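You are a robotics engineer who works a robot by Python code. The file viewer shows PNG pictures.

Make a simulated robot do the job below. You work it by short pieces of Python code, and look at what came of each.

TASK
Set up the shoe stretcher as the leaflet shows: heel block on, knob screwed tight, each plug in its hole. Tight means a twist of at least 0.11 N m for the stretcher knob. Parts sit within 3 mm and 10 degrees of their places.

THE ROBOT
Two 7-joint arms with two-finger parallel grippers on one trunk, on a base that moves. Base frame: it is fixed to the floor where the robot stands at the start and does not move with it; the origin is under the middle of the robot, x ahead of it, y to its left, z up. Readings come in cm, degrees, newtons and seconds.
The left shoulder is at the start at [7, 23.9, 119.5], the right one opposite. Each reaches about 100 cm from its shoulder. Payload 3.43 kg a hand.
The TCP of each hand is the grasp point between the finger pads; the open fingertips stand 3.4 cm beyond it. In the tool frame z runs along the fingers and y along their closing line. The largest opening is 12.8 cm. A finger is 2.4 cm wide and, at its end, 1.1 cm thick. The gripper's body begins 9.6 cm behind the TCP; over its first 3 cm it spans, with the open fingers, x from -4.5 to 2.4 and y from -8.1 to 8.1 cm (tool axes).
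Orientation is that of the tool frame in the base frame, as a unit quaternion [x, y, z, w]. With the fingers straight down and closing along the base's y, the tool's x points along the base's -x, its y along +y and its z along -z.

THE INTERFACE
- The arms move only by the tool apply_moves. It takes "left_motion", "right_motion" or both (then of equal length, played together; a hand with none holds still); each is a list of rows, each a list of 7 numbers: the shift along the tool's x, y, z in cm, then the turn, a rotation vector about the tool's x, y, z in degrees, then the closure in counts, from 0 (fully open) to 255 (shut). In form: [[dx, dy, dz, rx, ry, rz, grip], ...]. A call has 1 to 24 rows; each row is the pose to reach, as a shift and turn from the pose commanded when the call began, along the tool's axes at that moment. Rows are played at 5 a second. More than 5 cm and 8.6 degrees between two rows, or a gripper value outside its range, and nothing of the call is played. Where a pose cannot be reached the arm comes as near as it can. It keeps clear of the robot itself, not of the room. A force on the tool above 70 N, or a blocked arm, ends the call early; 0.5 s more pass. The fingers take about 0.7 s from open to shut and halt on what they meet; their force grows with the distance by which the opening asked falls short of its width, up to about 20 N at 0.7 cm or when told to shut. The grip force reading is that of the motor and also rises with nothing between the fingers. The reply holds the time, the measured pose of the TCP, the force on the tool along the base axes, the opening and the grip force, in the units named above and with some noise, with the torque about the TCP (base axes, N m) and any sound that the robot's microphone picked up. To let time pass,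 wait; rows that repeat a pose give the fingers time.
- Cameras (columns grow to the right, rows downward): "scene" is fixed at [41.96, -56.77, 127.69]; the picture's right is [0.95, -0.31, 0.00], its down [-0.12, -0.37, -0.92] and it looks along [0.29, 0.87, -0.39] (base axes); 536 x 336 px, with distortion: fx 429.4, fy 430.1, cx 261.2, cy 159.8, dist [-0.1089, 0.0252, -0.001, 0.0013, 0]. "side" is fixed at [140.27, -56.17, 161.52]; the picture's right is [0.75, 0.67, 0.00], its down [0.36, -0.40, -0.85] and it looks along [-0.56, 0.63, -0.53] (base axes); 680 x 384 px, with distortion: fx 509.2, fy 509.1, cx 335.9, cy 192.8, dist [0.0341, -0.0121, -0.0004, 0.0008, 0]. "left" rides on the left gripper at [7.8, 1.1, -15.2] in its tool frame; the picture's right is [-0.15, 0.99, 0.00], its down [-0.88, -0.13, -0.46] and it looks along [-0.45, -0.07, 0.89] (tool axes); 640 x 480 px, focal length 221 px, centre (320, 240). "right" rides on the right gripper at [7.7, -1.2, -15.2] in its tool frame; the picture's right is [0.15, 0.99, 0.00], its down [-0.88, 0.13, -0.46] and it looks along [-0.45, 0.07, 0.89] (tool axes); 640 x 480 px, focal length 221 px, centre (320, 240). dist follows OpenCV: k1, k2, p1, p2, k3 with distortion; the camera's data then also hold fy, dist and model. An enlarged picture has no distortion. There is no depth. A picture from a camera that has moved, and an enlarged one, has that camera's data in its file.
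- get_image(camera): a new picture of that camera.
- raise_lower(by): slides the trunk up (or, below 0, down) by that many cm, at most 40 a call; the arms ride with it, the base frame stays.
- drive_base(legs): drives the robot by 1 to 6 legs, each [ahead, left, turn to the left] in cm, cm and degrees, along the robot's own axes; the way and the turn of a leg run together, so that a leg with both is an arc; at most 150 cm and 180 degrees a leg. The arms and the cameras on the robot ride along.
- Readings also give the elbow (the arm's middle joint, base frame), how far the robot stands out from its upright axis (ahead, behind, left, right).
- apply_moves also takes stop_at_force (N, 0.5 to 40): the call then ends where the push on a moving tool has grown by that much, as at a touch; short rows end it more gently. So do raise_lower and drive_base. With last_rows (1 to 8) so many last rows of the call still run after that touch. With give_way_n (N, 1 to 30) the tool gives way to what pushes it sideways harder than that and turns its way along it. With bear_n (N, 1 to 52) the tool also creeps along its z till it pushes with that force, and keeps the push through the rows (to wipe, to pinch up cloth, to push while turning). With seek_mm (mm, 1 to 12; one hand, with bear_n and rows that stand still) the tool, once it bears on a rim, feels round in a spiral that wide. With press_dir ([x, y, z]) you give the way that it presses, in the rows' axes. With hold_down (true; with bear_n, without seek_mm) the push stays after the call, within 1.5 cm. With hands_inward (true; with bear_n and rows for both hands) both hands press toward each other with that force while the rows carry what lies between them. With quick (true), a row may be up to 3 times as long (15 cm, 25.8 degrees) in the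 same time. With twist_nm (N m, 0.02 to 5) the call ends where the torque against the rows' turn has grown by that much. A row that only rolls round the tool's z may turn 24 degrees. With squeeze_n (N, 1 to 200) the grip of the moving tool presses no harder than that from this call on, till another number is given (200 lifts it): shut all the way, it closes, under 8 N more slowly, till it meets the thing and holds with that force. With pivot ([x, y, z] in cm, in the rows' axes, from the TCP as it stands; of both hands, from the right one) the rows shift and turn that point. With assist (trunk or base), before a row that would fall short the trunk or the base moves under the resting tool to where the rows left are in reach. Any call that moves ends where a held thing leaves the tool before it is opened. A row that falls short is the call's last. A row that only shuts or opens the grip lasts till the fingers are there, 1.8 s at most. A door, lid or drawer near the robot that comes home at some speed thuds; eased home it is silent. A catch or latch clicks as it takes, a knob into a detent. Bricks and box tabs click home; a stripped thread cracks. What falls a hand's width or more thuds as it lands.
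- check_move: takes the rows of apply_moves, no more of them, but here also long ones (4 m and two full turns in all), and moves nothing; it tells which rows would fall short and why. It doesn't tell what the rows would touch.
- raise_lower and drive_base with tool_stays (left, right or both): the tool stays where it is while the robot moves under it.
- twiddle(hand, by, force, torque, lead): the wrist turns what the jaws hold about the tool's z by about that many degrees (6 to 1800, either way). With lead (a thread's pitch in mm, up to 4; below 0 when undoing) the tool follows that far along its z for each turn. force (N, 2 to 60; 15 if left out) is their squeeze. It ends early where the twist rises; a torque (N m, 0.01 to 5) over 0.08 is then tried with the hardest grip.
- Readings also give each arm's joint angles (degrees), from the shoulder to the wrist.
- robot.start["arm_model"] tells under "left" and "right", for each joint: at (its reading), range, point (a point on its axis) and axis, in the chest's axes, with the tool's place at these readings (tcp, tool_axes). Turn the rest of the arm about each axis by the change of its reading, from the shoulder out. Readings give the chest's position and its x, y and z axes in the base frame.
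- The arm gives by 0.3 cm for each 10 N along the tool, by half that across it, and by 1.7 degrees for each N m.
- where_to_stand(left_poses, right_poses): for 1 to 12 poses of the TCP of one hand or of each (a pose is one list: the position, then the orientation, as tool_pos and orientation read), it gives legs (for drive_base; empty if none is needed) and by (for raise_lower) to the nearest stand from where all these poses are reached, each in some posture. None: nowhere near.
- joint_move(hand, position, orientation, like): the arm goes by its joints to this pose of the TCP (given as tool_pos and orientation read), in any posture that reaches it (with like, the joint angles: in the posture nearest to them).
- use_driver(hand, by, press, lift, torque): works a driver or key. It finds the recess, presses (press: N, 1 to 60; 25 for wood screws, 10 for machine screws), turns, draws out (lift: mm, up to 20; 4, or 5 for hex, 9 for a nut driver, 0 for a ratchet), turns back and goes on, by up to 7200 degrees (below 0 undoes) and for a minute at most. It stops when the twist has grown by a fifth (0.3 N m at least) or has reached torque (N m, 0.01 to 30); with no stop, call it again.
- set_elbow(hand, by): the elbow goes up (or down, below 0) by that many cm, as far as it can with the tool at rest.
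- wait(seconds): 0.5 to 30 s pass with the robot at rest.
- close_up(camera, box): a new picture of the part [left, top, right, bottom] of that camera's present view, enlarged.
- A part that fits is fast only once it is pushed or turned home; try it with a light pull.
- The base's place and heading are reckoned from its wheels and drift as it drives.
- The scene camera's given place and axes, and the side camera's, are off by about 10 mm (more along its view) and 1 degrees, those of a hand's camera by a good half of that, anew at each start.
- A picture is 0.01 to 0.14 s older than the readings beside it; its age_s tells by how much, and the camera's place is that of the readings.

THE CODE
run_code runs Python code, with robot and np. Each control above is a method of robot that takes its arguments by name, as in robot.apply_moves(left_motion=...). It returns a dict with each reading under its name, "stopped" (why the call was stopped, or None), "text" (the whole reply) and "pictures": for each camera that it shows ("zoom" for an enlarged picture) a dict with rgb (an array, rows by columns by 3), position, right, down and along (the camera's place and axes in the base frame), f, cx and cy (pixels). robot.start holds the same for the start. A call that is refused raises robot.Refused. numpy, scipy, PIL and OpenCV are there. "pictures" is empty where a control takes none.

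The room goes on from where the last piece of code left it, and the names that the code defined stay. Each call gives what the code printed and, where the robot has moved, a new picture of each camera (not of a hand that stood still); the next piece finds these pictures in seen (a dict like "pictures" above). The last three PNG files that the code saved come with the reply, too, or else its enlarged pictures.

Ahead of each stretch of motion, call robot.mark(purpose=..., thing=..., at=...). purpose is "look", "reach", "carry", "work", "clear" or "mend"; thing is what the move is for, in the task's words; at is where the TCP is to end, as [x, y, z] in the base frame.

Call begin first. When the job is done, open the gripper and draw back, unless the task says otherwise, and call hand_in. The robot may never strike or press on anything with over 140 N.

Request:
begin()

```text
The code runs in /workdir/runs/start0.
time: 0.0
left_tool_pos: [52.06, 34.24, 110.73]
left_orientation: [0.0, 1.0, -0.001, -0.001]
left_ft_force: [-0.6, -0.1, 0.1]
left_torque: [0.01, 0.01, 0.01]
left_width: 12.78
left_gripper_force: 0.1
left_joint angles: [87.0, 56.7, -60.5, 113.6, -80.3, 115.2, -121.4]
left_elbow: [32.94, 58.23, 119.71]
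right_tool_pos: [57.12, -4.9, 120.1]
right_orientation: [-0.001, 1.0, -0.001, -0.001]
right_ft_force: [0.2, -0.3, -0.2]
right_torque: [-0.01, 0.0, 0.01]
right_width: 12.8
right_gripper_force: 0.0
right_joint angles: [101.3, 17.6, -67.4, 91.6, -77.5, 115.2, -101.0]
right_elbow: [47.68, -34.02, 129.04]
trunk travel left (down, up): [-67.5, 26.5]
robot x, y, heading: [-0.09, -0.19, 0.0]
stands out: [61.8, 29.9, 66.7, 41.7]
chest position: [0.43, 0.16, 119.38]
chest axes: [[1.0, 0.0, -0.0042], [0.0, 1.0, -0.0012], [0.0042, 0.0012, 1.0]]
at 0 s; pictures: scene, right, left, side
```

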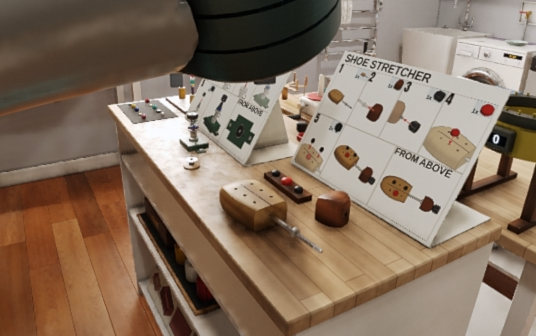

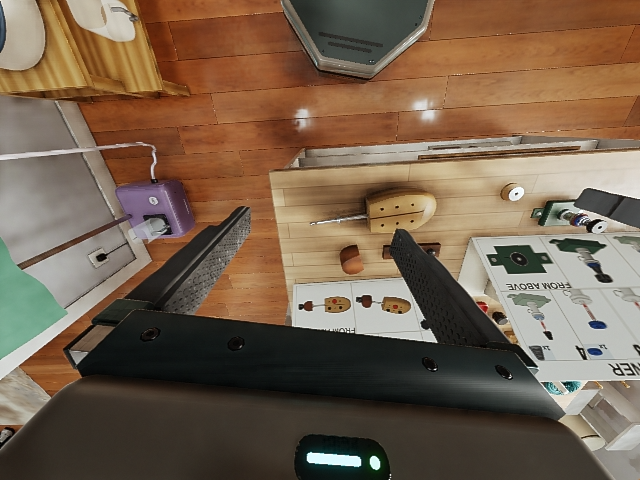

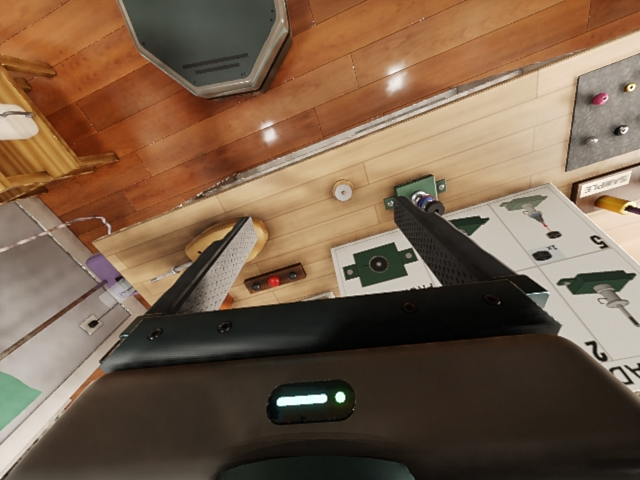

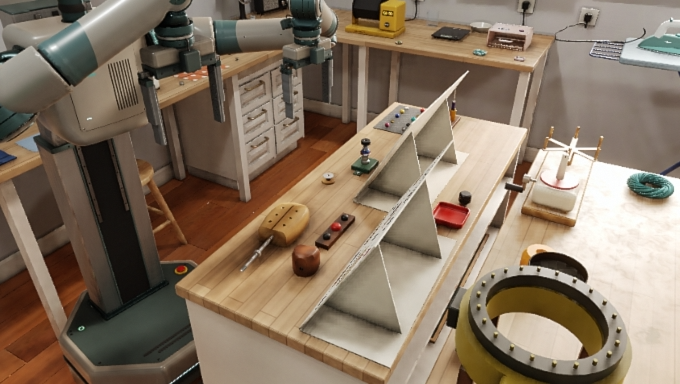

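```python
from PIL import Image
def sv(p,name):
    Image.fromarray(np.asarray(p['rgb']).astype(np.uint8)).save(name)
r=robot.close_up(camera='scene',box=[290,45,510,250]); sv(r['pictures']['zoom'],'a.png'); print({k:v for k,v in r['pictures']['zoom'].items() if k!='rgb'}, r['pictures']['zoom']['rgb'].shape)
r=robot.close_up(camera='scene',box=[205,160,365,265]); sv(r['pictures']['zoom'],'b.png')
r=robot.close_up(camera='side',box=[225,185,375,290]); sv(r['pictures']['zoom'],'c.png')
print(robot.start.keys())
print(robot.start['arm_model'])
```

```text
{'position': array([ 41.96, -56.77, 127.69]), 'right': array([ 0.9491, -0.3149,  0.    ]), 'down': array([-0.1238, -0.3732, -0.9195]), 'along': array([ 0.2895,  0.8727, -0.3932]), 'f': 668.2, 'cx': 60.4, 'cy': 185.5, 'age_s': 0.112} (332, 536, 3)
dict_keys(['stopped', 'text', 'time', 'left_tool_pos', 'left_orientation', 'left_ft_force', 'left_torque', 'left_width', 'left_gripper_force', 'left_joint angles', 'left_elbow', 'right_tool_pos', 'right_orientation', 'right_ft_force', 'right_torque', 'right_width', 'right_gripper_force', 'right_joint angles', 'right_elbow', 'trunk travel left (down, up)', 'robot x, y, heading', 'stands out', 'chest position', 'chest axes', 'pictures', 'arm_model'])
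{'left': {'at': [87.03, 56.7, -60.54, 113.56, -80.29, 115.19, -121.38], 'range': [[-66.0, 170.0], [-23.0, 147.0], [-147.0, 147.0], [2.0, 144.0], [-164.0, 164.0], [-115.0, 115.0], [-172.0, 172.0]], 'point': [[6.5, 16.18, 0.08], [6.5, 23.8, 0.09], [13.55, 34.54, -0.23], [32.44, 58.04, 0.51], [40.11, 51.6, 5.64], [50.83, 33.91, 15.44], [50.87, 33.91, 9.94]], 'axis': [[0.0, -1.0, -0.0012], [0.0476, -0.0012, 0.9989], [-0.5484, -0.8358, 0.0251], [0.3692, -0.269, -0.8896], [-0.4685, 0.7728, -0.4281], [0.8534, 0.5212, 0.0069], [-0.0073, -0.0012, 1.0]], 'slides': [False, False, False, False, False, False, False], 'tcp': [51.0, 33.94, -8.16], 'tool_axes': [[-1.0, -0.0006, -0.0073], [-0.0006, 1.0, 0.0012], [0.0073, 0.0012, -1.0]]}, 'right': {'at': [101.27, 17.6, -67.37, 91.62, -77.53, 115.2, -101.03], 'range': [[-66.0, 170.0], [-23.0, 147.0], [-147.0, 147.0], [2.0, 144.0], [-164.0, 164.0], [-115.0, 115.0], [-172.0, 172.0]], 'point': [[6.5, -16.47, 0.04], [6.5, -24.09, 0.03], [18.5, -27.98, 2.47], [47.15, -34.18, 9.58], [52.05, -25.52, 14.86], [55.94, -5.21, 24.66], [55.98, -5.2, 19.16]], 'axis': [[0.0, -1.0, -0.0012], [0.1996, 0.0012, -0.9799], [0.934, -0.3025, 0.1899], [-0.2982, -0.3678, 0.8808], [0.1701, 0.8875, 0.4282], [-0.9815, 0.1915, -0.0072], [0.0076, 0.0013, -1.0]], 'slides': [False, False, False, False, False, False, False], 'tcp': [56.12, -5.18, 1.06], 'tool_axes': [[-1.0, 0.0001, -0.0076], [0.0001, 1.0, 0.0013], [0.0076, 0.0013, -1.0]]}}
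at 0 s; pictures: a.png, b.png, c.png
```

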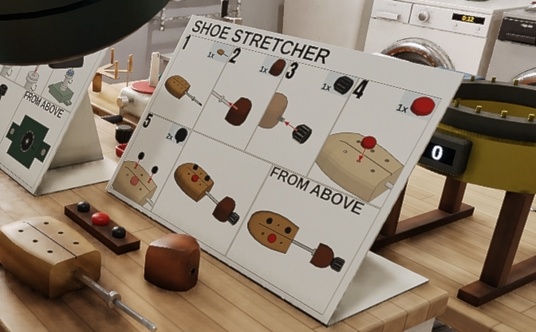

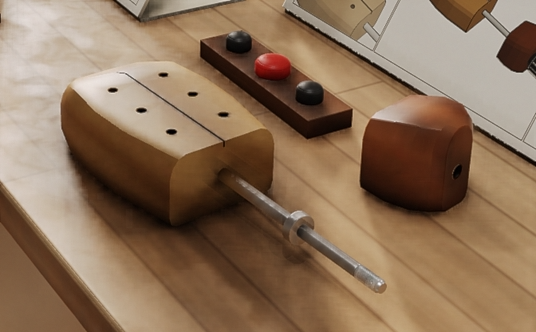

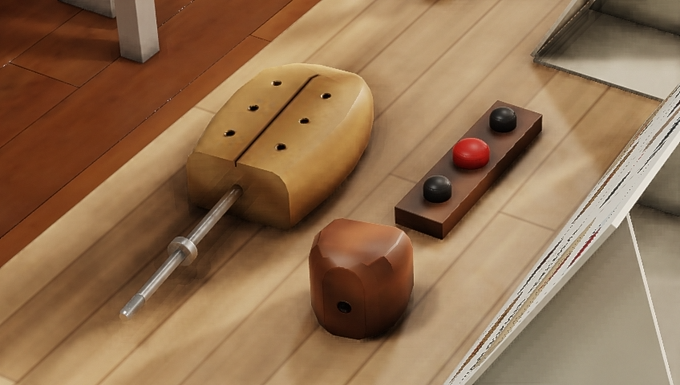

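```python
r=robot.close_up(camera='side',box=[415,170,505,240]); sv(r['pictures']['zoom'],'a.png')
r=robot.close_up(camera='scene',box=[320,55,430,135]); sv(r['pictures']['zoom'],'b.png')
r=robot.close_up(camera='scene',box=[290,125,400,205]); sv(r['pictures']['zoom'],'c.png')
```

```text
at 0 s; pictures: a.png, b.png, c.png
```

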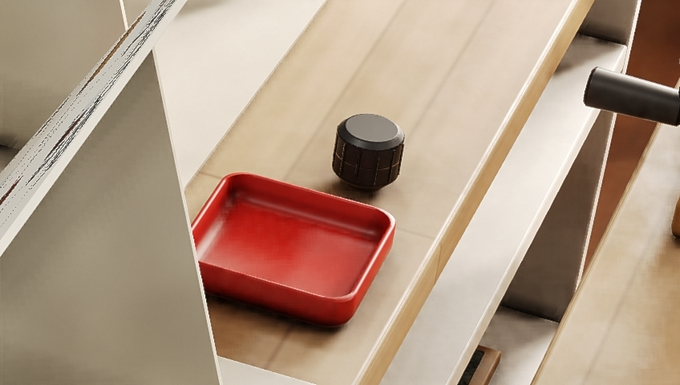

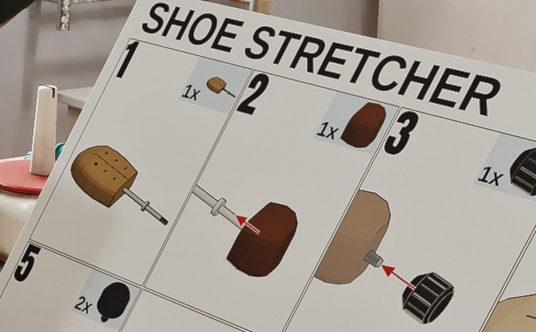

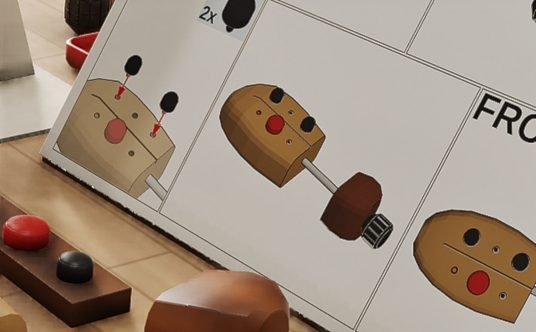

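```python
r=robot.close_up(camera='scene',box=[365,145,465,225]); sv(r['pictures']['zoom'],'a.png')
r=robot.close_up(camera='scene',box=[405,85,505,180]); sv(r['pictures']['zoom'],'b.png')
r=robot.close_up(camera='right',box=[280,255,440,345]); sv(r['pictures']['zoom'],'c.png')
```

```text
at 0 s; pictures: a.png, b.png, c.png
```

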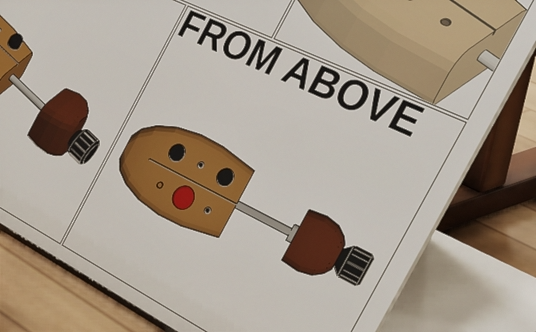

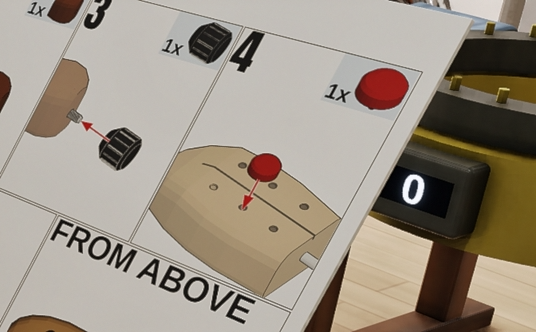

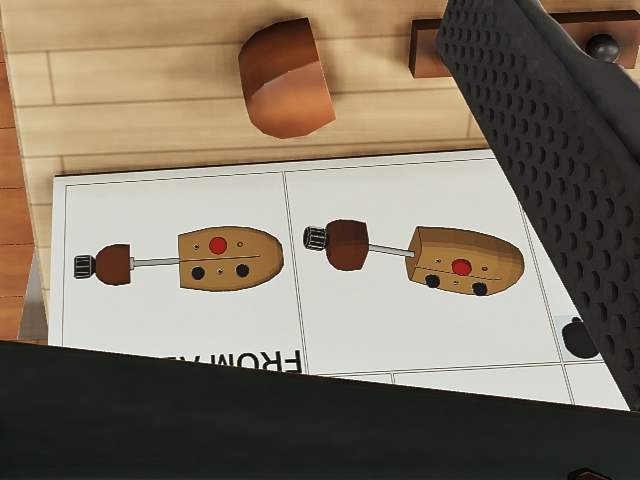

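```python
import cv2
Z={}
def zoom(cam,box,name=None,key=None):
    p=robot.close_up(camera=cam,box=box)['pictures']['zoom']
    if name: sv(p,name)
    if key: Z[key]=p
    return p
def ray(p,u,v):
    f=p['f']; fy=p.get('fy',f)
    x=(u-p['cx'])/f; y=(v-p['cy'])/fy
    if 'dist' in p:
        K=np.array([[f,0,p['cx']],[0,fy,p['cy']],[0,0,1.]])
        x,y=cv2.undistortPoints(np.array([[[u,v]]],float),K,np.array(p['dist'],float))[0,0]
    d=np.array(p['along'])+x*np.array(p['right'])+y*np.array(p['down'])
    return np.array(p['position'],float),d/np.linalg.norm(d)
def proj(p,X):
    d=np.array(X,float)-np.array(p['position'])
    z=d@np.array(p['along']); x=d@np.array(p['right'])/z; y=d@np.array(p['down'])/z
    if 'dist' in p:
        k1,k2,p1,p2,k3=p['dist']; r2=x*x+y*y; g=1+k1*r2+k2*r2*r2+k3*r2**3
        x,y=x*g+2*p1*x*y+p2*(r2+2*x*x), y*g+p1*(r2+2*y*y)+2*p2*x*y
    return np.array([p['cx']+p['f']*x,p['cy']+p.get('fy',p['f'])*y])
def tri(obs):
    A=np.zeros((3,3));b=np.zeros(3);rs=[]
    for p,u,v in obs:
        o,d=ray(p,u,v);M=np.eye(3)-np.outer(d,d);A+=M;b+=M@o;rs.append((o,d))
    X=np.linalg.solve(A,b)
    return X,[round(float(np.linalg.norm(np.cross(X-o,d))),2) for o,d in rs]
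def onz(p,u,v,z):
    o,d=ray(p,u,v); return o+d*(z-o[2])/d[2]
np.set_printoptions(precision=3,suppress=True)
S0=robot.start['pictures']
for k,p in S0.items(): print(k,{a:b for a,b in p.items() if a!='rgb'})
zoom('scene',[210,165,360,260],'a.png','sc1')
zoom('side',[232,195,362,285],'b.png','sd1')
zoom('right',[300,175,450,285],'c.png','r1')
```

```text
scene {'position': array([ 41.96, -56.77, 127.69]), 'right': array([ 0.949, -0.315,  0.   ]), 'down': array([-0.124, -0.373, -0.919]), 'along': array([ 0.289,  0.873, -0.393]), 'f': 429.4, 'cx': 261.2, 'cy': 159.8, 'fy': 430.1, 'dist': array([-0.109,  0.025, -0.001,  0.001,  0.   ]), 'model': 'radial', 'age_s': 0.112}
right {'position': array([ 49.43,  -6.08, 135.2 ]), 'right': array([-0.146,  0.989, -0.001]), 'down': array([0.881, 0.13 , 0.454]), 'along': array([ 0.449,  0.065, -0.891]), 'f': 221.3, 'cx': 320.0, 'cy': 240.0, 'age_s': 0.12}
left {'position': array([ 44.19,  35.43, 125.97]), 'right': array([ 0.146,  0.989, -0.003]), 'down': array([ 0.882, -0.128,  0.454]), 'along': array([ 0.449, -0.069, -0.891]), 'f': 221.3, 'cx': 320.0, 'cy': 240.0, 'age_s': 0.121}
side {'position': array([140.27, -56.17, 161.52]), 'right': array([0.746, 0.666, 0.   ]), 'down': array([ 0.356, -0.399, -0.845]), 'along': array([-0.563,  0.63 , -0.535]), 'f': 509.2, 'cx': 335.9, 'cy': 192.8, 'fy': 509.1, 'dist': array([ 0.034, -0.012, -0.   ,  0.001,  0.   ]), 'model': 'radial', 'age_s': 0.11}
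at 0 s; pictures: a.png, b.png, c.png
```

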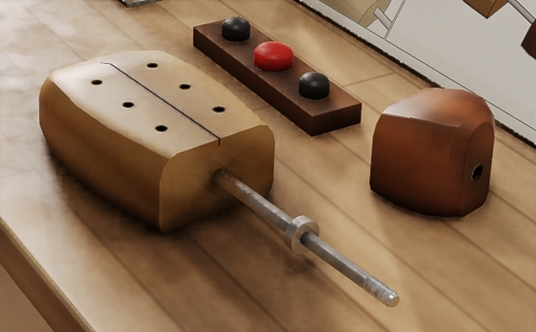

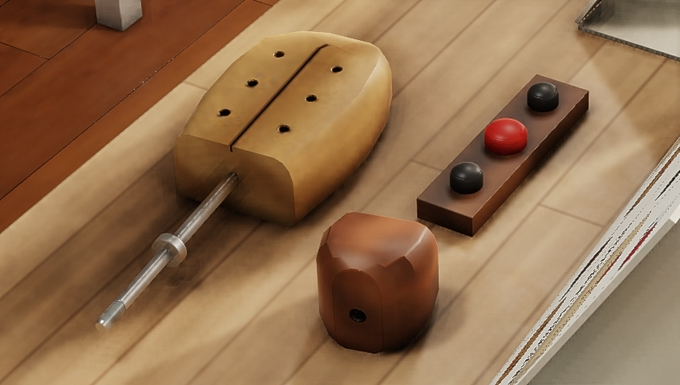

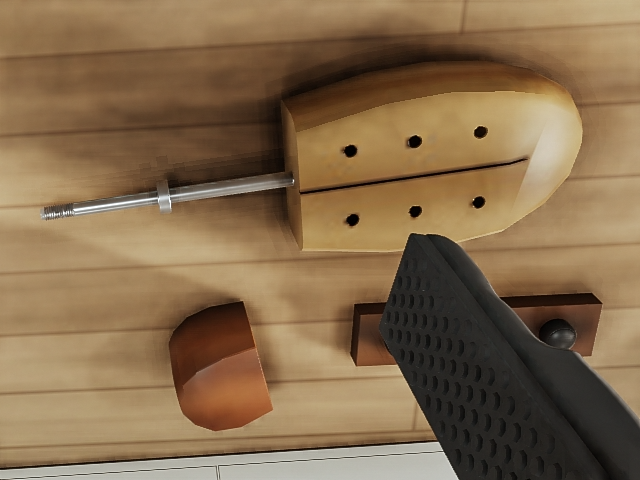

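```python
F={'A1':[(161,128),(224,113),(350,150.5)],'A2':[(128,104.5),(252,83),(415,141.5)],'A3':[(96.5,82),(279,54),(481,132)],
'B1':[(219,109),(284,128.5),(352,219)],'B2':[(185,86.5),(311,98),(415.5,211)],'B3':[(152.5,65),(337,69),(478.5,202)],
'tip':[(394,300),(102,325),(42,214)],'collar':[(301,233),(169,250),(164,197)],'root':[(219,175),(235,177),(292,179)],
'p3':[(236,26),(543,95),(558,333)]}
for k,v in F.items():
    ob=[(Z[c],*q) for c,q in zip(['sc1','sd1','r1'],v)]
    print(k,*tri(ob),'| sc+r',*tri([ob[0],ob[2]]),'| sd+r',*tri(ob[1:]),'| sc+sd',*tri(ob[:2]))
for k,v in {'red':[(272,53),(506,134)],'p1':[(313,83),(466,176)],'hole':[(479,172),(357,316)]}.items():
    print(k,*tri([(Z[c],*q) for c,q in zip(['sc1','sd1'],v)]))
zoom('left',[180,200,340,320],'a.png','l1')
zoom('scene',[260,90,340,160],'b.png','sc2')
zoom('right',[440,270,560,360],'c.png','r2')
```

```text
A1 [62.291  8.302 90.447] [0.18, 0.74, 0.88] | sc+r [62.811  9.414 89.645] [0.21, 0.21] | sd+r [62.354  8.257 90.667] [0.8, 0.8] | sc+sd [62.097  7.602 90.51 ] [0.14, 0.14]
A2 [61.357 11.278 90.526] [0.2, 0.73, 0.89] | sc+r [61.887 12.519 89.64 ] [0.2, 0.2] | sd+r [61.418 11.221 90.782] [0.8, 0.8] | sc+sd [61.179 10.564 90.57 ] [0.11, 0.11]
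A3 [60.409 14.261 90.61 ] [0.22, 0.72, 0.89] | sc+r [60.935 15.624 89.661] [0.18, 0.18] | sd+r [60.472 14.19  90.889] [0.79, 0.79] | sc+sd [60.249 13.544 90.634] [0.1, 0.1]
B1 [65.874  9.449 90.429] [0.21, 0.66, 0.82] | sc+r [66.466 10.546 89.606] [0.19, 0.19] | sd+r [65.911  9.413 90.67 ] [0.73, 0.73] | sc+sd [65.685  8.811 90.457] [0.09, 0.09]
B2 [64.936 12.445 90.505] [0.24, 0.68, 0.86] | sc+r [65.559 13.706 89.581] [0.19, 0.19] | sd+r [64.97  12.397 90.778] [0.75, 0.75] | sc+sd [64.759 11.774 90.517] [0.07, 0.07]
B3 [63.984 15.411 90.574] [0.24, 0.66, 0.85] | sc+r [64.586 16.76  89.635] [0.18, 0.18] | sd+r [64.024 15.35  90.847] [0.74, 0.74] | sc+sd [63.825 14.75  90.567] [0.08, 0.08]
tip [68.912 -6.19  87.933] [0.19, 0.7, 0.82] | sc+r [69.45  -5.49  87.287] [0.27, 0.27] | sd+r [69.011 -6.216 88.129] [0.75, 0.75] | sc+sd [68.6   -6.742 88.028] [0.15, 0.15]
collar [66.914  0.058 88.075] [0.17, 0.76, 0.87] | sc+r [67.455  0.924 87.395] [0.27, 0.27] | sd+r [67.009  0.017 88.253] [0.81, 0.81] | sc+sd [66.634 -0.569 88.159] [0.19, 0.19]
root [64.906  6.519 88.191] [0.22, 0.69, 0.86] | sc+r [65.474  7.548 87.343] [0.25, 0.25] | sd+r [64.984  6.472 88.465] [0.76, 0.76] | sc+sd [64.671  5.887 88.24 ] [0.09, 0.09]
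p3 [72.11  24.007 88.007] [0.23, 0.51, 0.68] | sc+r [72.822 25.39  87.097] [0.07, 0.07] | sd+r [72.064 24.003 88.182] [0.59, 0.59] | sc+sd [72.039 23.438 87.995] [0.05, 0.05]
red [72.867 19.259 87.867] [0.07, 0.07]
p1 [73.757 14.913 87.766] [0.07, 0.07]
hole [77.82   2.306 88.008] [0.07, 0.07]
at 0 s; pictures: a.png, b.png, c.png
```

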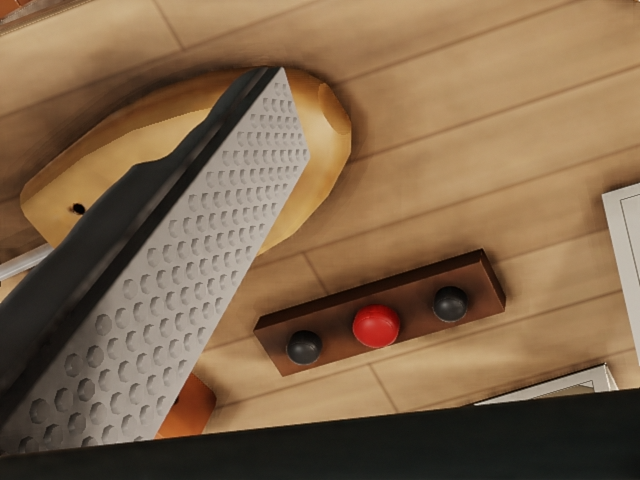

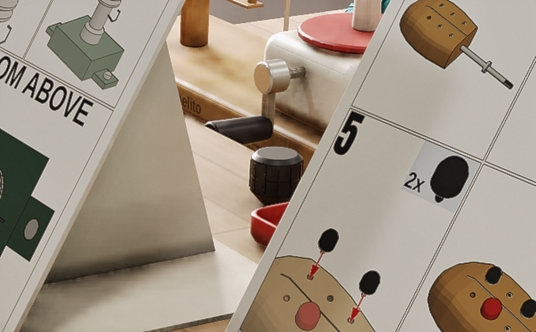

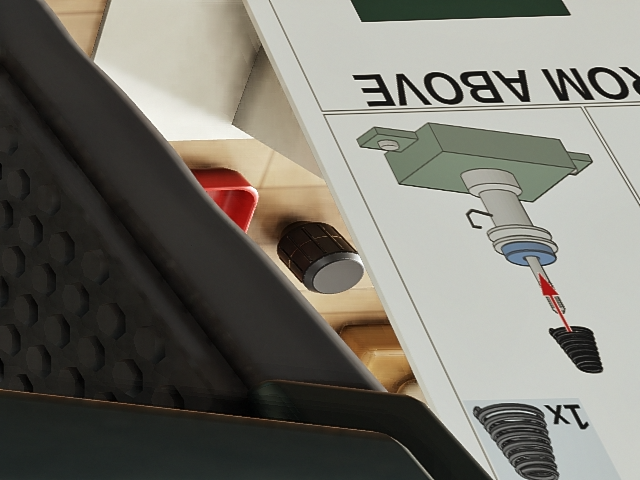

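```python
zoom('side',[415,170,505,240],None,'sd2')
print(tri([(Z['sd2'],370,128),(Z['sc2'],276,155),(Z['r2'],338,276)]))
zoom('side',[160,120,500,384],'a.png','sd3')
zoom('side',[120,40,360,175],'b.png','sd4')
zoom('side',[330,55,550,225],'c.png','sd5')
```

```text
(array([90.102, 51.681, 89.438]), [0.3, 0.57, 0.75])
at 0 s; pictures: a.png, b.png, c.png
```

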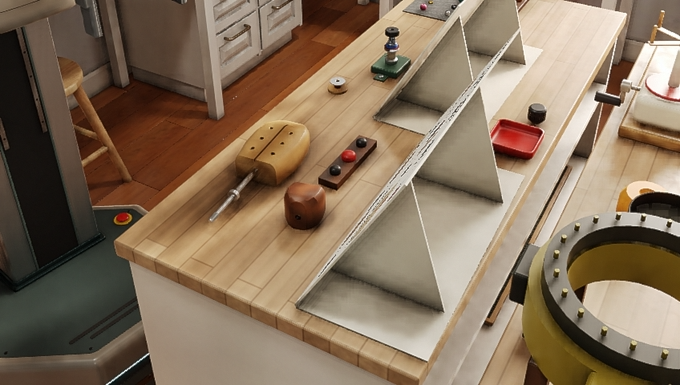

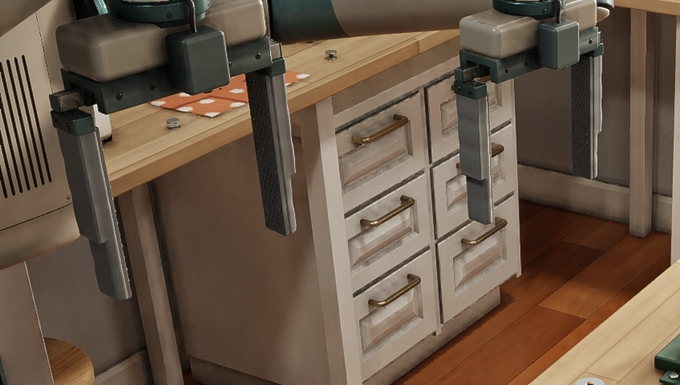

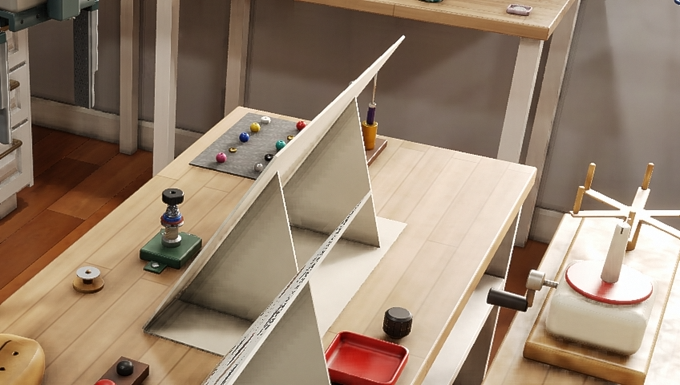

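```python
zoom('right',[220,130,480,325],'a.png','r3')
zoom('right',[440,130,640,400],'b.png','r4')
zoom('left',[300,150,480,285],'c.png','l2')
```

```text
at 0 s; pictures: a.png, b.png, c.png
```

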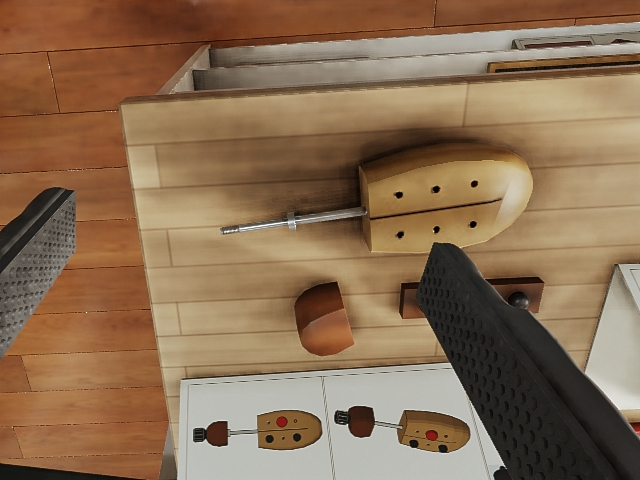

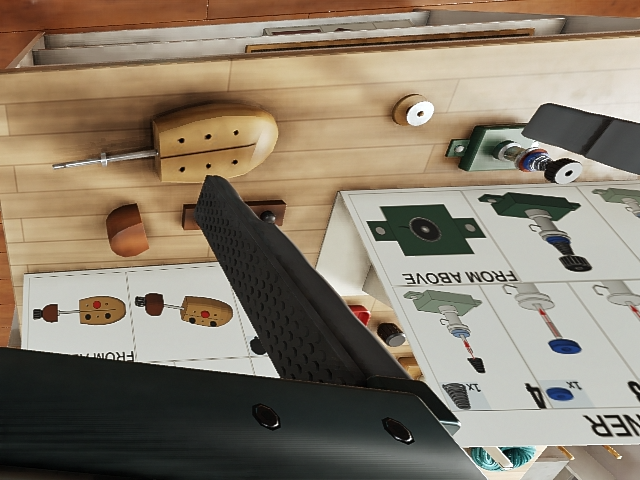

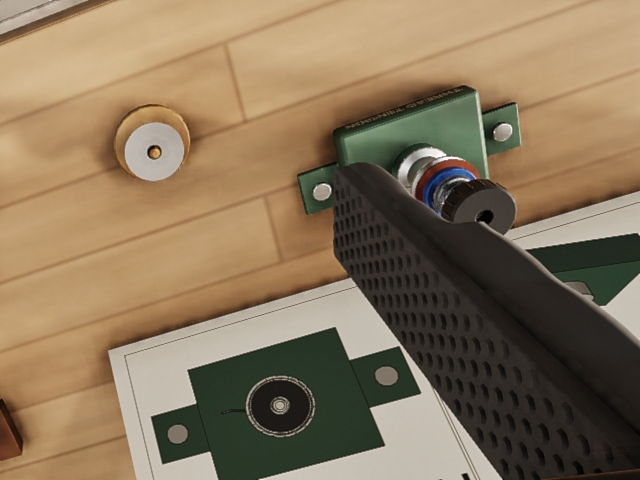

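```python
zoom('scene',[95,70,305,200],'a.png','sc3')
zoom('scene',[270,170,520,336],'b.png','sc4')
zoom('left',[510,40,640,220],'c.png','l3')
```

```text
at 0 s; pictures: a.png, b.png, c.png
```

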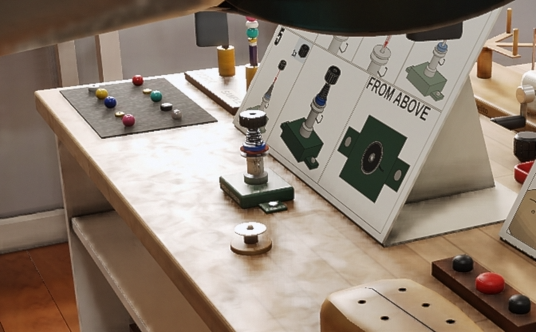

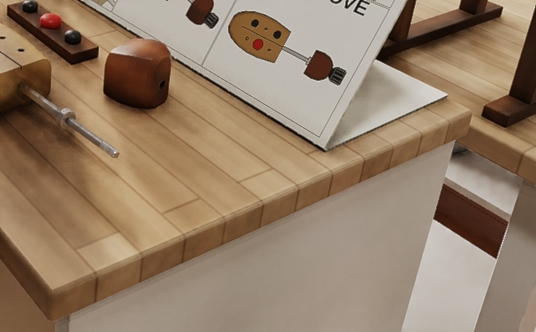

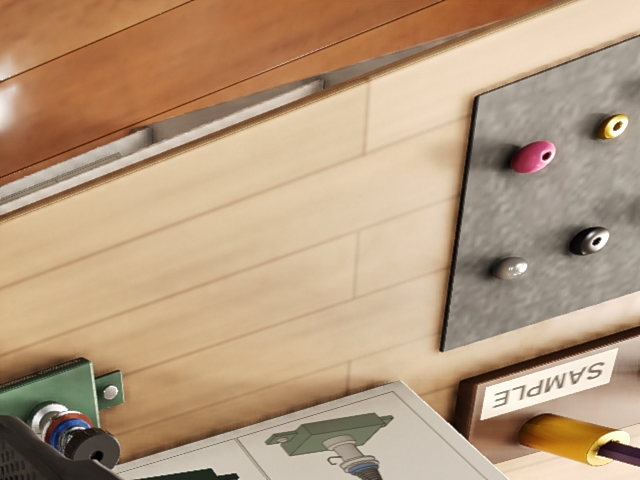

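```python
from scipy.spatial.transform import Rotation as Rot
from scipy.optimize import least_squares
CAM={k:('scene' if k.startswith('sc') else 'side' if k.startswith('sd') else 'right' if k.startswith('r') else 'left') for k in Z}
def corr(p,c):
    R=np.array([p['right'],p['down'],p['along']],float).T
    U,_,Vt=np.linalg.svd(R);R=U@Vt
    q=dict(p);R2=R@Rot.from_rotvec(np.radians(c[3:6])).as_matrix()
    q['position']=np.array(p['position'])+R@c[:3];q['right'],q['down'],q['along']=R2.T
    return q
OB={}
for k,v in F.items():
    if k=='p3':continue
    OB[k]=[(c,*q) for c,q in zip(['sc1','sd1','r1'],v)]
OB.update({
'p1':[('l1',304,347),('sc1',313.5,85),('sd1',466,178)],'red':[('l1',376,326),('sc1',272,55.5),('sd1',506,136)],
'p3':[('l1',451,304),('sc1',236,28),('sd1',543,97),('r1',558,333)],
's1':[('l1',254,329),('sc1',311,118),('sd1',417,198)],'s2':[('l1',282,376),('sc1',361,103),('sd1',472,219),('r1',356,366)],
's3':[('sc1',193,26),('sd1',537,74),('r1',601,304)],'s4':[('l1',506,310),('sd1',589,91),('r1',591,356)],
'bob':[('l2',154,152),('r4',421,113),('sc3',251,227),('sd5',88,272)],
'tk':[('l2',485,217),('r4',566,171),('sc3',253,114),('sd5',173,193)],
'ts':[('l2',321,191),('sc3',273,204),('sd5',155,265),('r4',459,148)],
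'L2b':[('l2',108,350),('r3',616,264),('sc3',385,245),('sd5',144,331)],
'L1b':[('r3',181,379),('sc4',326,150),('sd3',296,307)],
'Tc':[('r3',120,103),('sc4',51,291),('sd3',114,242)],
'pink':[('l3',534,157),('sc3',129,120),('sd5',221,158)],
'mat':[('l3',476,97),('sc3',102,138),('sd5',189,163)],
'knob':[('sd2',370,128),('sc2',276,155),('r2',338,276)],
'bhole':[('sc1',479,172),('sd1',357,316)],
})
def T_of(r,h): return np.array(r[h+'_tool_pos'],float),Rot.from_quat(r[h+'_orientation']).as_matrix()
pr,Rr=T_of(robot.start,'right');pl,Rl=T_of(robot.start,'left')
KN=[('sd4',119,297,pr+Rr@[0,-6.95,3.4],3),('sd4',282,232,pr+Rr@[0,6.95,3.4],3),('sd4',483,222,pl+Rl@[0,-6.95,3.4],3),('sd4',585,178,pl+Rl@[0,6.95,3.4],3)]
for c,u,v,X,s in KN: print(c,u,v,proj(Z[c],X))
for sx in(1.2,-1.2):
    for sy in (6.4,-6.4):
        print(sx,sy,proj(Z['r3'],pr+Rr@[sx,sy,3.4]),proj(Z['l1'],pl+Rl@[sx,sy,3.4]),proj(Z['l2'],pl+Rl@[sx,sy,3.4]))
CN=['scene','side','right','left']
def BA(OB,KN,extra=None):
    names=list(OB); X0=[tri([(Z[c],u,v) for c,u,v in OB[n]])[0] for n in names]
    used={c for n in names for c,_,_ in OB[n]}|{k[0] for k in KN}
    def res(x):
        C={n:x[6*i:6*i+6] for i,n in enumerate(CN)};X=x[24:].reshape(-1,3)
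        P={k:corr(Z[k],C[CAM[k]]) for k in used};r=[]
        for n,Xi in zip(names,X):
            for c,u,v in OB[n]: r+=list((proj(P[c],Xi)-[u,v])/1.2)
        for c,u,v,Xk,s in KN: r+=list((proj(P[c],Xk)-[u,v])/s)
        for n in CN:
            s=np.array([.6,.6,1.0,.6,.6,.6])*(1 if n in('scene','side') else .55); r+=list(C[n]/s)
        if extra: r+=extra(dict(zip(names,X)))
        return np.array(r)
    s=least_squares(res,np.r_[np.zeros(24),np.ravel(X0)],loss='soft_l1')
    C={n:s.x[6*i:6*i+6] for i,n in enumerate(CN)};X=dict(zip(names,s.x[24:].reshape(-1,3)))
    return C,X,s
C,X,s=BA(OB,KN)
print(C)
for n in X: print(n,X[n],[round(float(np.linalg.norm(proj(corr(Z[c],C[CAM[c]]),X[n])-[u,v])),1) for c,u,v in OB[n]])
```

```text
sd4 119 297 [134.666 295.798]
sd4 282 232 [298.248 232.578]
sd4 483 222 [499.085 225.255]
sd4 585 178 [602.001 181.225]
1.2 6.4 [425.884 223.889] [844.27    9.759] [323.774 186.458]
1.2 -6.4 [ 71.594 175.116] [274.558  89.015] [-182.616  256.904]
-1.2 6.4 [407.652 281.205] [844.37  109.807] [323.863 275.386]
-1.2 -6.4 [ 71.65  237.467] [303.742 180.947] [-156.676  338.619]
{'scene': array([-0.161, -0.041, -0.43 , -0.203, -0.082, -0.647]), 'side': array([ 0.028,  0.163, -0.04 , -0.041,  0.56 ,  0.463]), 'right': array([-0.091, -0.482, -0.068,  0.329, -0.191, -0.11 ]), 'left': array([-0.078,  0.199, -0.42 , -0.249,  0.03 , -0.067])}
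A1 [62.264  8.943 89.582] [0.2, 0.4, 0.3]
A2 [61.319 12.013 89.59 ] [0.3, 0.4, 0.5]
A3 [60.357 15.099 89.604] [0.4, 0.4, 0.6]
B1 [65.903 10.086 89.567] [0.2, 0.4, 0.4]
B2 [64.957 13.179 89.575] [0.4, 0.3, 0.3]
B3 [63.995 16.242 89.578] [0.1, 0.1, 0.1]
tip [68.928 -5.9   87.352] [0.6, 1.0, 0.3]
collar [66.924  0.465 87.382] [0.5, 0.8, 0.5]
root [64.914  7.076 87.356] [0.8, 1.0, 0.4]
p1 [74.131 16.176 86.744] [0.2, 0.6, 0.4]
red [73.211 20.617 86.786] [0.3, 0.7, 0.6]
p3 [72.319 25.027 86.772] [0.5, 1.3, 0.3, 2.5]
s1 [72.861 13.458 86.195] [0.2, 0.8, 0.7]
s2 [76.4   14.099 86.242] [0.4, 0.6, 0.6, 0.2]
s3 [70.12  27.007 86.382] [0.8, 0.5, 0.8]
s4 [73.581 27.842 86.254] [0.7, 0.5, 0.9]
bob [55.332 37.836 87.127] [0.1, 1.0, 0.9, 0.6]
tk [58.242 51.274 94.074] [0.3, 1.7, 0.7, 0.2]
ts [59.122 46.592 85.703] [0.3, 0.1, 0.6, 0.9]
L2b [67.526 34.081 85.23 ] [0.8, 0.9, 1.5, 1.0]
L1b [88.862 -8.134 85.034] [1.5, 0.7, 0.3]
Tc [ 59.031 -16.412  84.831] [0.1, 0.5, 1.9]
pink [46.702 78.201 86.277] [0.0, 0.4, 0.7]
mat [43.203 74.659 85.428] [0.1, 0.4, 0.5]
knob [90.642 53.383 88.102] [0.2, 1.1, 0.7]
bhole [78.255  3.203 87.359] [0.0, 0.0]
at 0 s; pictures: none, as the robot has not moved
```

```python
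KN+=[('r3',433,243,pr+Rr@[1.2,6.4,3.4],3),('r3',417,297,pr+Rr@[-1.2,6.4,3.4],3),('r3',75,191,pr+Rr@[1.2,-6.4,3.4],3),('r3',75,254,pr+Rr@[-1.2,-6.4,3.4],3),
('l1',283,67,pl+Rl@[1.2,-6.4,3.4],3),('l1',309,160,pl+Rl@[-1.2,-6.4,3.4],3),('l2',335,166,pl+Rl@[1.2,6.4,3.4],3),('l2',333,255,pl+Rl@[-1.2,6.4,3.4],3)]
C,X,s=BA(OB,KN)
print(C)
for n in X: print(n,X[n])
for c,u,v,Xk,sg in KN: print(c,proj(corr(Z[c],C[CAM[c]]),Xk)-[u,v])
def cz(k): return corr(Z[k],C[CAM[k]])
def up(p,name,k=2):
    Image.fromarray(np.asarray(p['rgb']).astype(np.uint8)).resize((p['rgb'].shape[1]*k,p['rgb'].shape[0]*k),Image.LANCZOS).save(name)
up(S0['scene'],'a.png');up(S0['side'],'b.png');up(S0['right'],'c.png')
```

```text
{'scene': array([-0.215,  0.046, -0.141, -0.182,  0.073, -0.606]), 'side': array([ 0.224,  0.072, -0.001, -0.133,  0.477,  0.51 ]), 'right': array([-0.115, -0.548,  0.225,  0.202, -0.231,  0.01 ]), 'left': array([-0.188,  0.413,  0.036, -0.245, -0.058, -0.02 ])}
A1 [62.395  8.843 89.583]
A2 [61.462 11.898 89.596]
A3 [60.511 14.967 89.614]
B1 [66.025  9.983 89.562]
B2 [65.09  13.06  89.574]
B3 [64.139 16.107 89.581]
tip [69.005 -5.933 87.339]
collar [67.022  0.405 87.377]
root [65.034  6.985 87.361]
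p1 [74.252 16.065 86.737]
red [73.342 20.48  86.785]
p3 [72.461 24.859 86.775]
s1 [72.983 13.361 86.19 ]
s2 [76.512 13.989 86.23 ]
s3 [70.272 26.823 86.396]
s4 [73.72  27.658 86.259]
bob [55.592 37.588 87.17 ]
tk [58.484 50.886 94.102]
ts [59.363 46.26  85.763]
L2b [67.7   33.852 85.259]
L1b [88.906 -8.172 85.005]
Tc [ 59.125 -16.371  84.824]
pink [47.103 77.505 86.387]
mat [43.634 74.001 85.553]
knob [90.788 53.069 88.127]
bhole [78.339  3.146 87.336]
sd4 [-2.43  -1.719]
sd4 [-1.387 -1.329]
sd4 [-0.499 -0.045]
sd4 [ 0.292 -0.851]
r3 [ 0.588 -2.611]
r3 [-2.089  0.646]
r3 [0.349 0.929]
r3 [0.279 0.076]
l1 [ 0.218 -0.193]
l1 [ 3.127 -0.153]
l2 [-1.917 -0.135]
l2 [-0.423  0.993]
at 0 s; pictures: a.png, b.png, c.png
```

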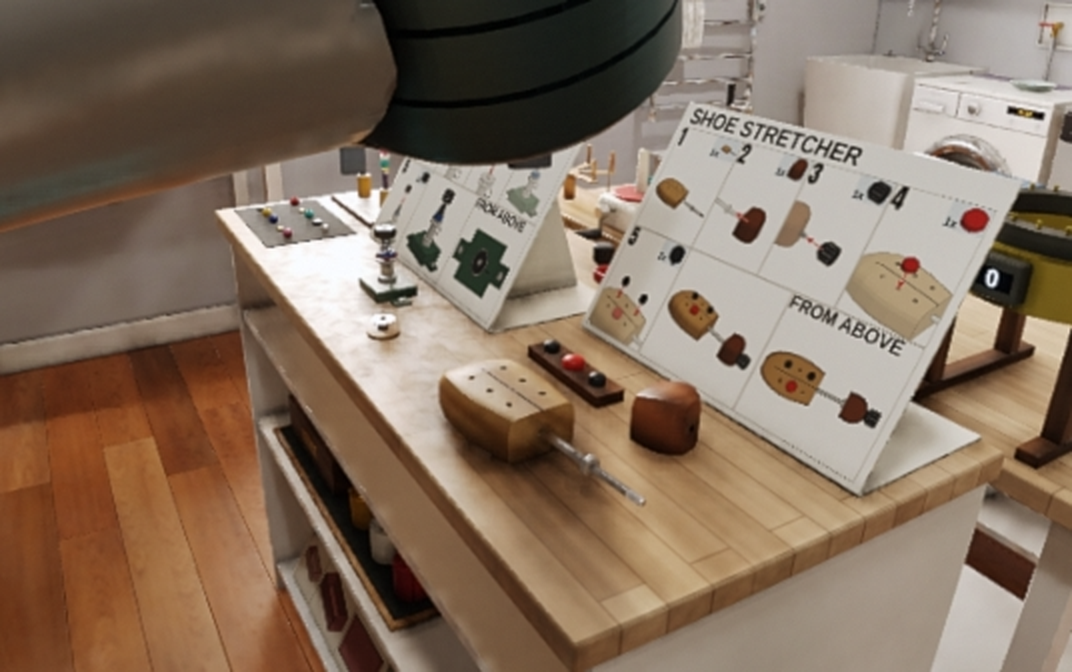

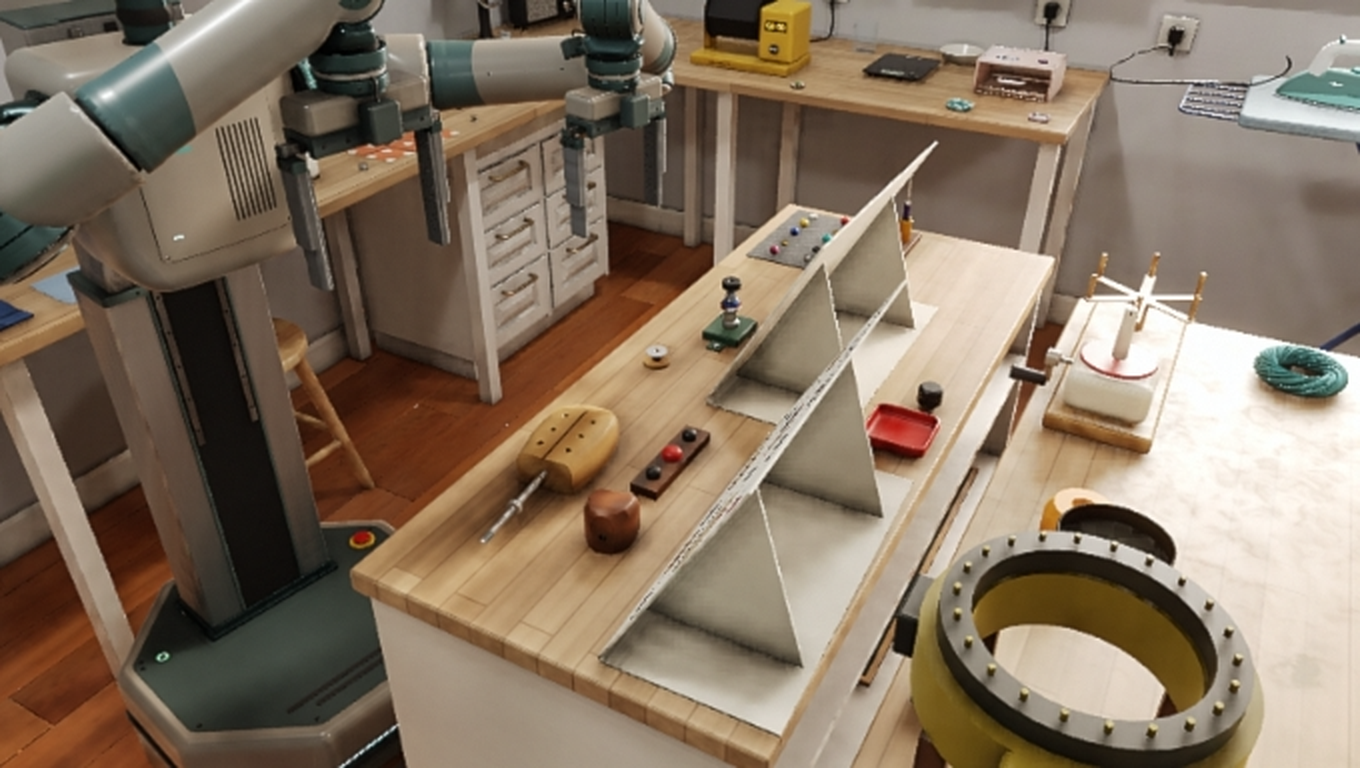

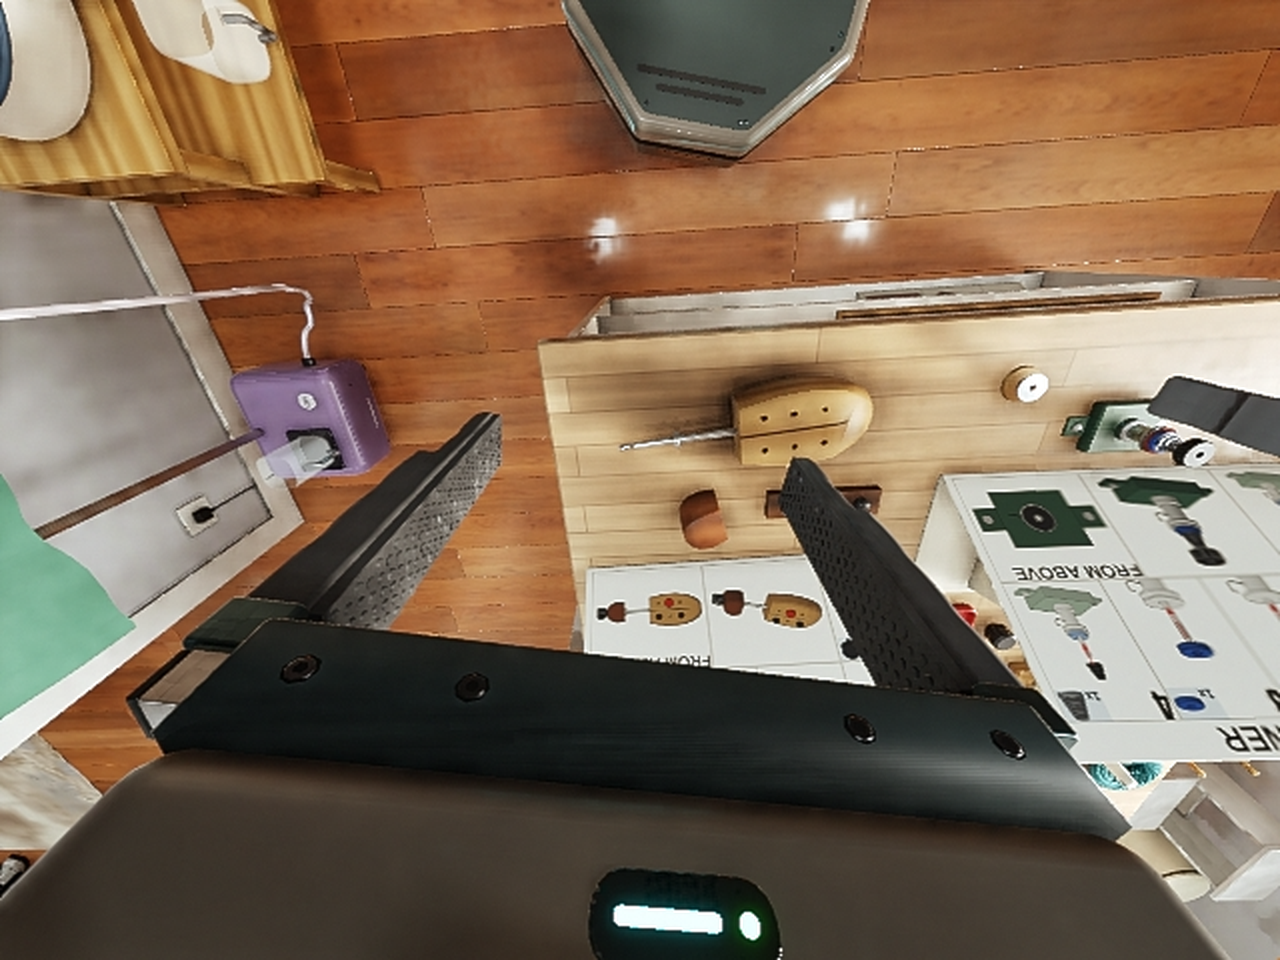

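```python
P0={k:corr(p,C[k]) for k,p in S0.items()}
ZT=84.9
def o2(c,u,v): return (P0[c],u/2-.25,v/2-.25)
pts={}
pts['L1 top far']=tri([o2('scene',691,101),o2('side',907,283)])
pts['Tfar front']=tri([o2('scene',215,211),o2('side',791,205)])
print(pts)
Tc=X['Tc'].copy()
for n,c,u,v in [('front far','side',791,205),('back far','side',1052,257),('back near','side',785,757),('back near','scene',1003,460),('front near','side',350,570),('L1 bot far','scene',583,325),('L2 base back far','side',938,307),('L1 base back far','side',912,478),('L1 base back near','side',778,735),('rib2a','side',915,326),('rib1b','side',882,516),('tray','side',939,420),('tray','side',924,453)]:
    pts[n+c+str(u)]=(onz(*o2(c,u,v),ZT),0)
e=pts['front farside791'][0]-Tc; V=np.r_[e[:2],0]/np.linalg.norm(e[:2]);U=np.array([V[1],-V[0],0]);print('U',U,np.degrees(np.arctan2(U[1],U[0])))
def tf(p): d=np.array(p)-Tc; return np.array([d@U,d@V,p[2]])
def bf(u,v,z): q=Tc+u*U+v*V; q[2]=z; return q
for n,(p,_) in pts.items(): print(n,p,tf(p))
for n in X: print(n,tf(X[n]))
def onplane(p,u,v,P,N):
    o,d=ray(p,u,v);return o+d*((P-o)@N)/(d@N)
for nm,ob,vv in [('L1 top near',o2('scene',1021,181),tf(X['L1b'])[1]),('L2 top near',o2('right',1052,762),tf(X['L2b'])[1]),('L2 top far',o2('side',937,142),tf(X['L2b'])[1]+40),('L2 top far',o2('side',937,142),tf(X['L2b'])[1]+42)]:
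    print(nm,tf(onplane(*ob,bf(0,vv,0),V)))
print('L2 bot far',tf(onz(cz('l3'),401,381,ZT+.2)))
for z in (15,22,28):
    print(z,[onz(*o2('right',u,v),z) for u,v in [(636,140),(740,155),(563,10),(862,50)]])
```

```text
{'L1 top far': (array([ 93.818,  36.072, 111.315]), [0.22, 0.22]), 'Tfar front': (array([35.547, 98.733, 85.135]), [0.2, 0.2])}
U [0.98  0.201 0.   ] 11.576837988504646
L1 top far [ 93.818  36.072 111.315] [ 44.512  44.414 111.315]
Tfar front [35.547 98.733 85.135] [  0.001 117.494  85.135]
front farside791 [35.532 98.8   84.9  ] [  0.    117.563  84.9  ]
back farside1052 [ 83.497 108.888  84.9  ] [ 49.013 117.819  84.9  ]
back nearside785 [109.053  -5.216  84.9  ] [51.151  0.909 84.9  ]
back nearscene1003 [106.15   -7.673  84.9  ] [47.814 -0.916 84.9  ]
front nearside350 [ 59.12  -16.616  84.9  ] [-0.054 -0.239 84.9  ]
L1 bot farscene583 [79.767 33.662 84.9  ] [30.263 44.872 84.9  ]
L2 base back farside938 [77.662 79.696 84.9  ] [37.439 90.392 84.9  ]
L1 base back farside912 [97.079 37.868 84.9  ] [48.067 45.518 84.9  ]
L1 base back nearside778 [107.198  -3.714  84.9  ] [49.635  2.752 84.9  ]
rib2aside915 [78.046 71.859 84.9  ] [36.242 82.638 84.9  ]
rib1bside882 [98.117 29.214 84.9  ] [47.347 36.833 84.9  ]
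trayside939 [93.396 51.29  84.9  ] [47.152 59.407 84.9  ]
trayside924 [95.6   43.419 84.9  ] [47.731 51.253 84.9  ]
A1 [ 8.264 24.045 89.583]
A2 [ 7.962 27.224 89.596]
A3 [ 7.646 30.422 89.614]
B1 [12.049 24.433 89.562]
B2 [11.75  27.635 89.574]
B3 [11.429 30.811 89.581]
tip [11.773  8.243 87.339]
collar [11.103 14.85  87.377]
root [10.476 21.695 87.361]
p1 [21.328 28.74  86.737]
red [21.323 33.248 86.785]
p3 [21.339 37.715 86.775]
s1 [19.543 26.345 86.19 ]
s2 [23.125 26.253 86.23 ]
s3 [19.589 40.078 86.396]
s4 [23.134 40.204 86.259]
bob [ 7.368 53.57  87.17 ]
tk [12.869 66.017 94.102]
ts [12.802 61.309 85.763]
L2b [18.479 47.48  85.259]
L1b [30.821  2.055 85.005]
Tc [ 0.     0.    84.824]
pink [ 7.062 94.379 86.387]
mat [ 2.96  91.642 85.553]
knob [44.954 61.673 88.127]
bhole [22.74  15.263 87.336]
L1 top near [ 44.574   2.055 111.439]
L2 top near [ 36.079  47.48  109.731]
L2 top far [ 34.318  87.48  112.146]
L2 top far [ 33.794  89.48  111.455]
L2 bot far [19.129 89.776 85.1  ]
15 [array([ 26.72 , -11.018,  15.   ]), array([26.084, 12.087, 15.   ]), array([  8.282, -28.158,  15.   ]), array([ 5.573, 32.325, 15.   ])]
22 [array([ 28.026, -10.739,  22.   ]), array([27.428, 11.015, 22.   ]), array([ 10.665, -26.877,  22.   ]), array([ 8.115, 30.07 , 22.   ])]
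28 [array([ 29.146, -10.501,  28.   ]), array([28.579, 10.096, 28.   ]), array([ 12.709, -25.78 ,  28.   ]), array([10.295, 28.137, 28.   ])]
at 0 s; pictures: none, as the robot has not moved
```

```python
zoom('right',[325,235,378,283],'a.png','r5');CAM['r5']='right'
zoom('side',[275,232,340,285],'b.png','sd6');CAM['sd6']='side'
zoom('scene',[300,182,370,235],'c.png','sc5');CAM['sc5']='scene'
```

```text
at 0 s; pictures: a.png, b.png, c.png
```

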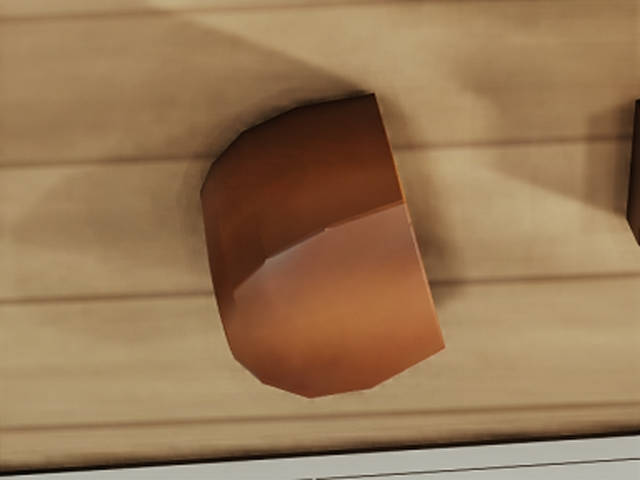

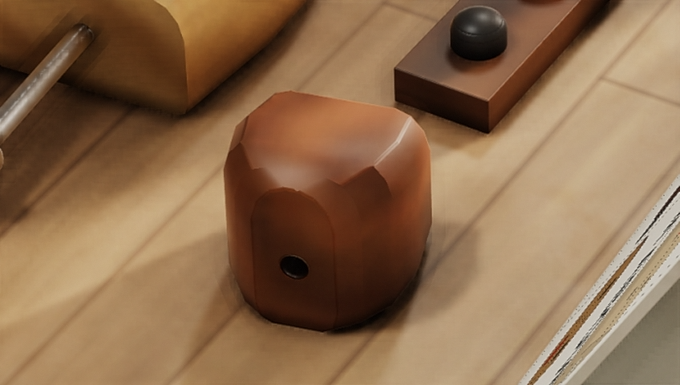

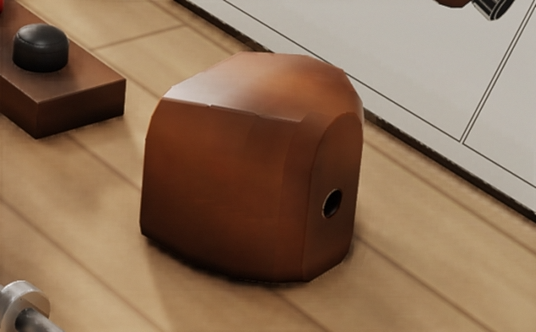

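```python
zoom('scene',[350,70,430,140],'a.png')
zoom('right',[350,285,415,325],'b.png')
zoom('right',[293,288,355,322],'c.png')
```

```text
at 0 s; pictures: a.png, b.png, c.png
```

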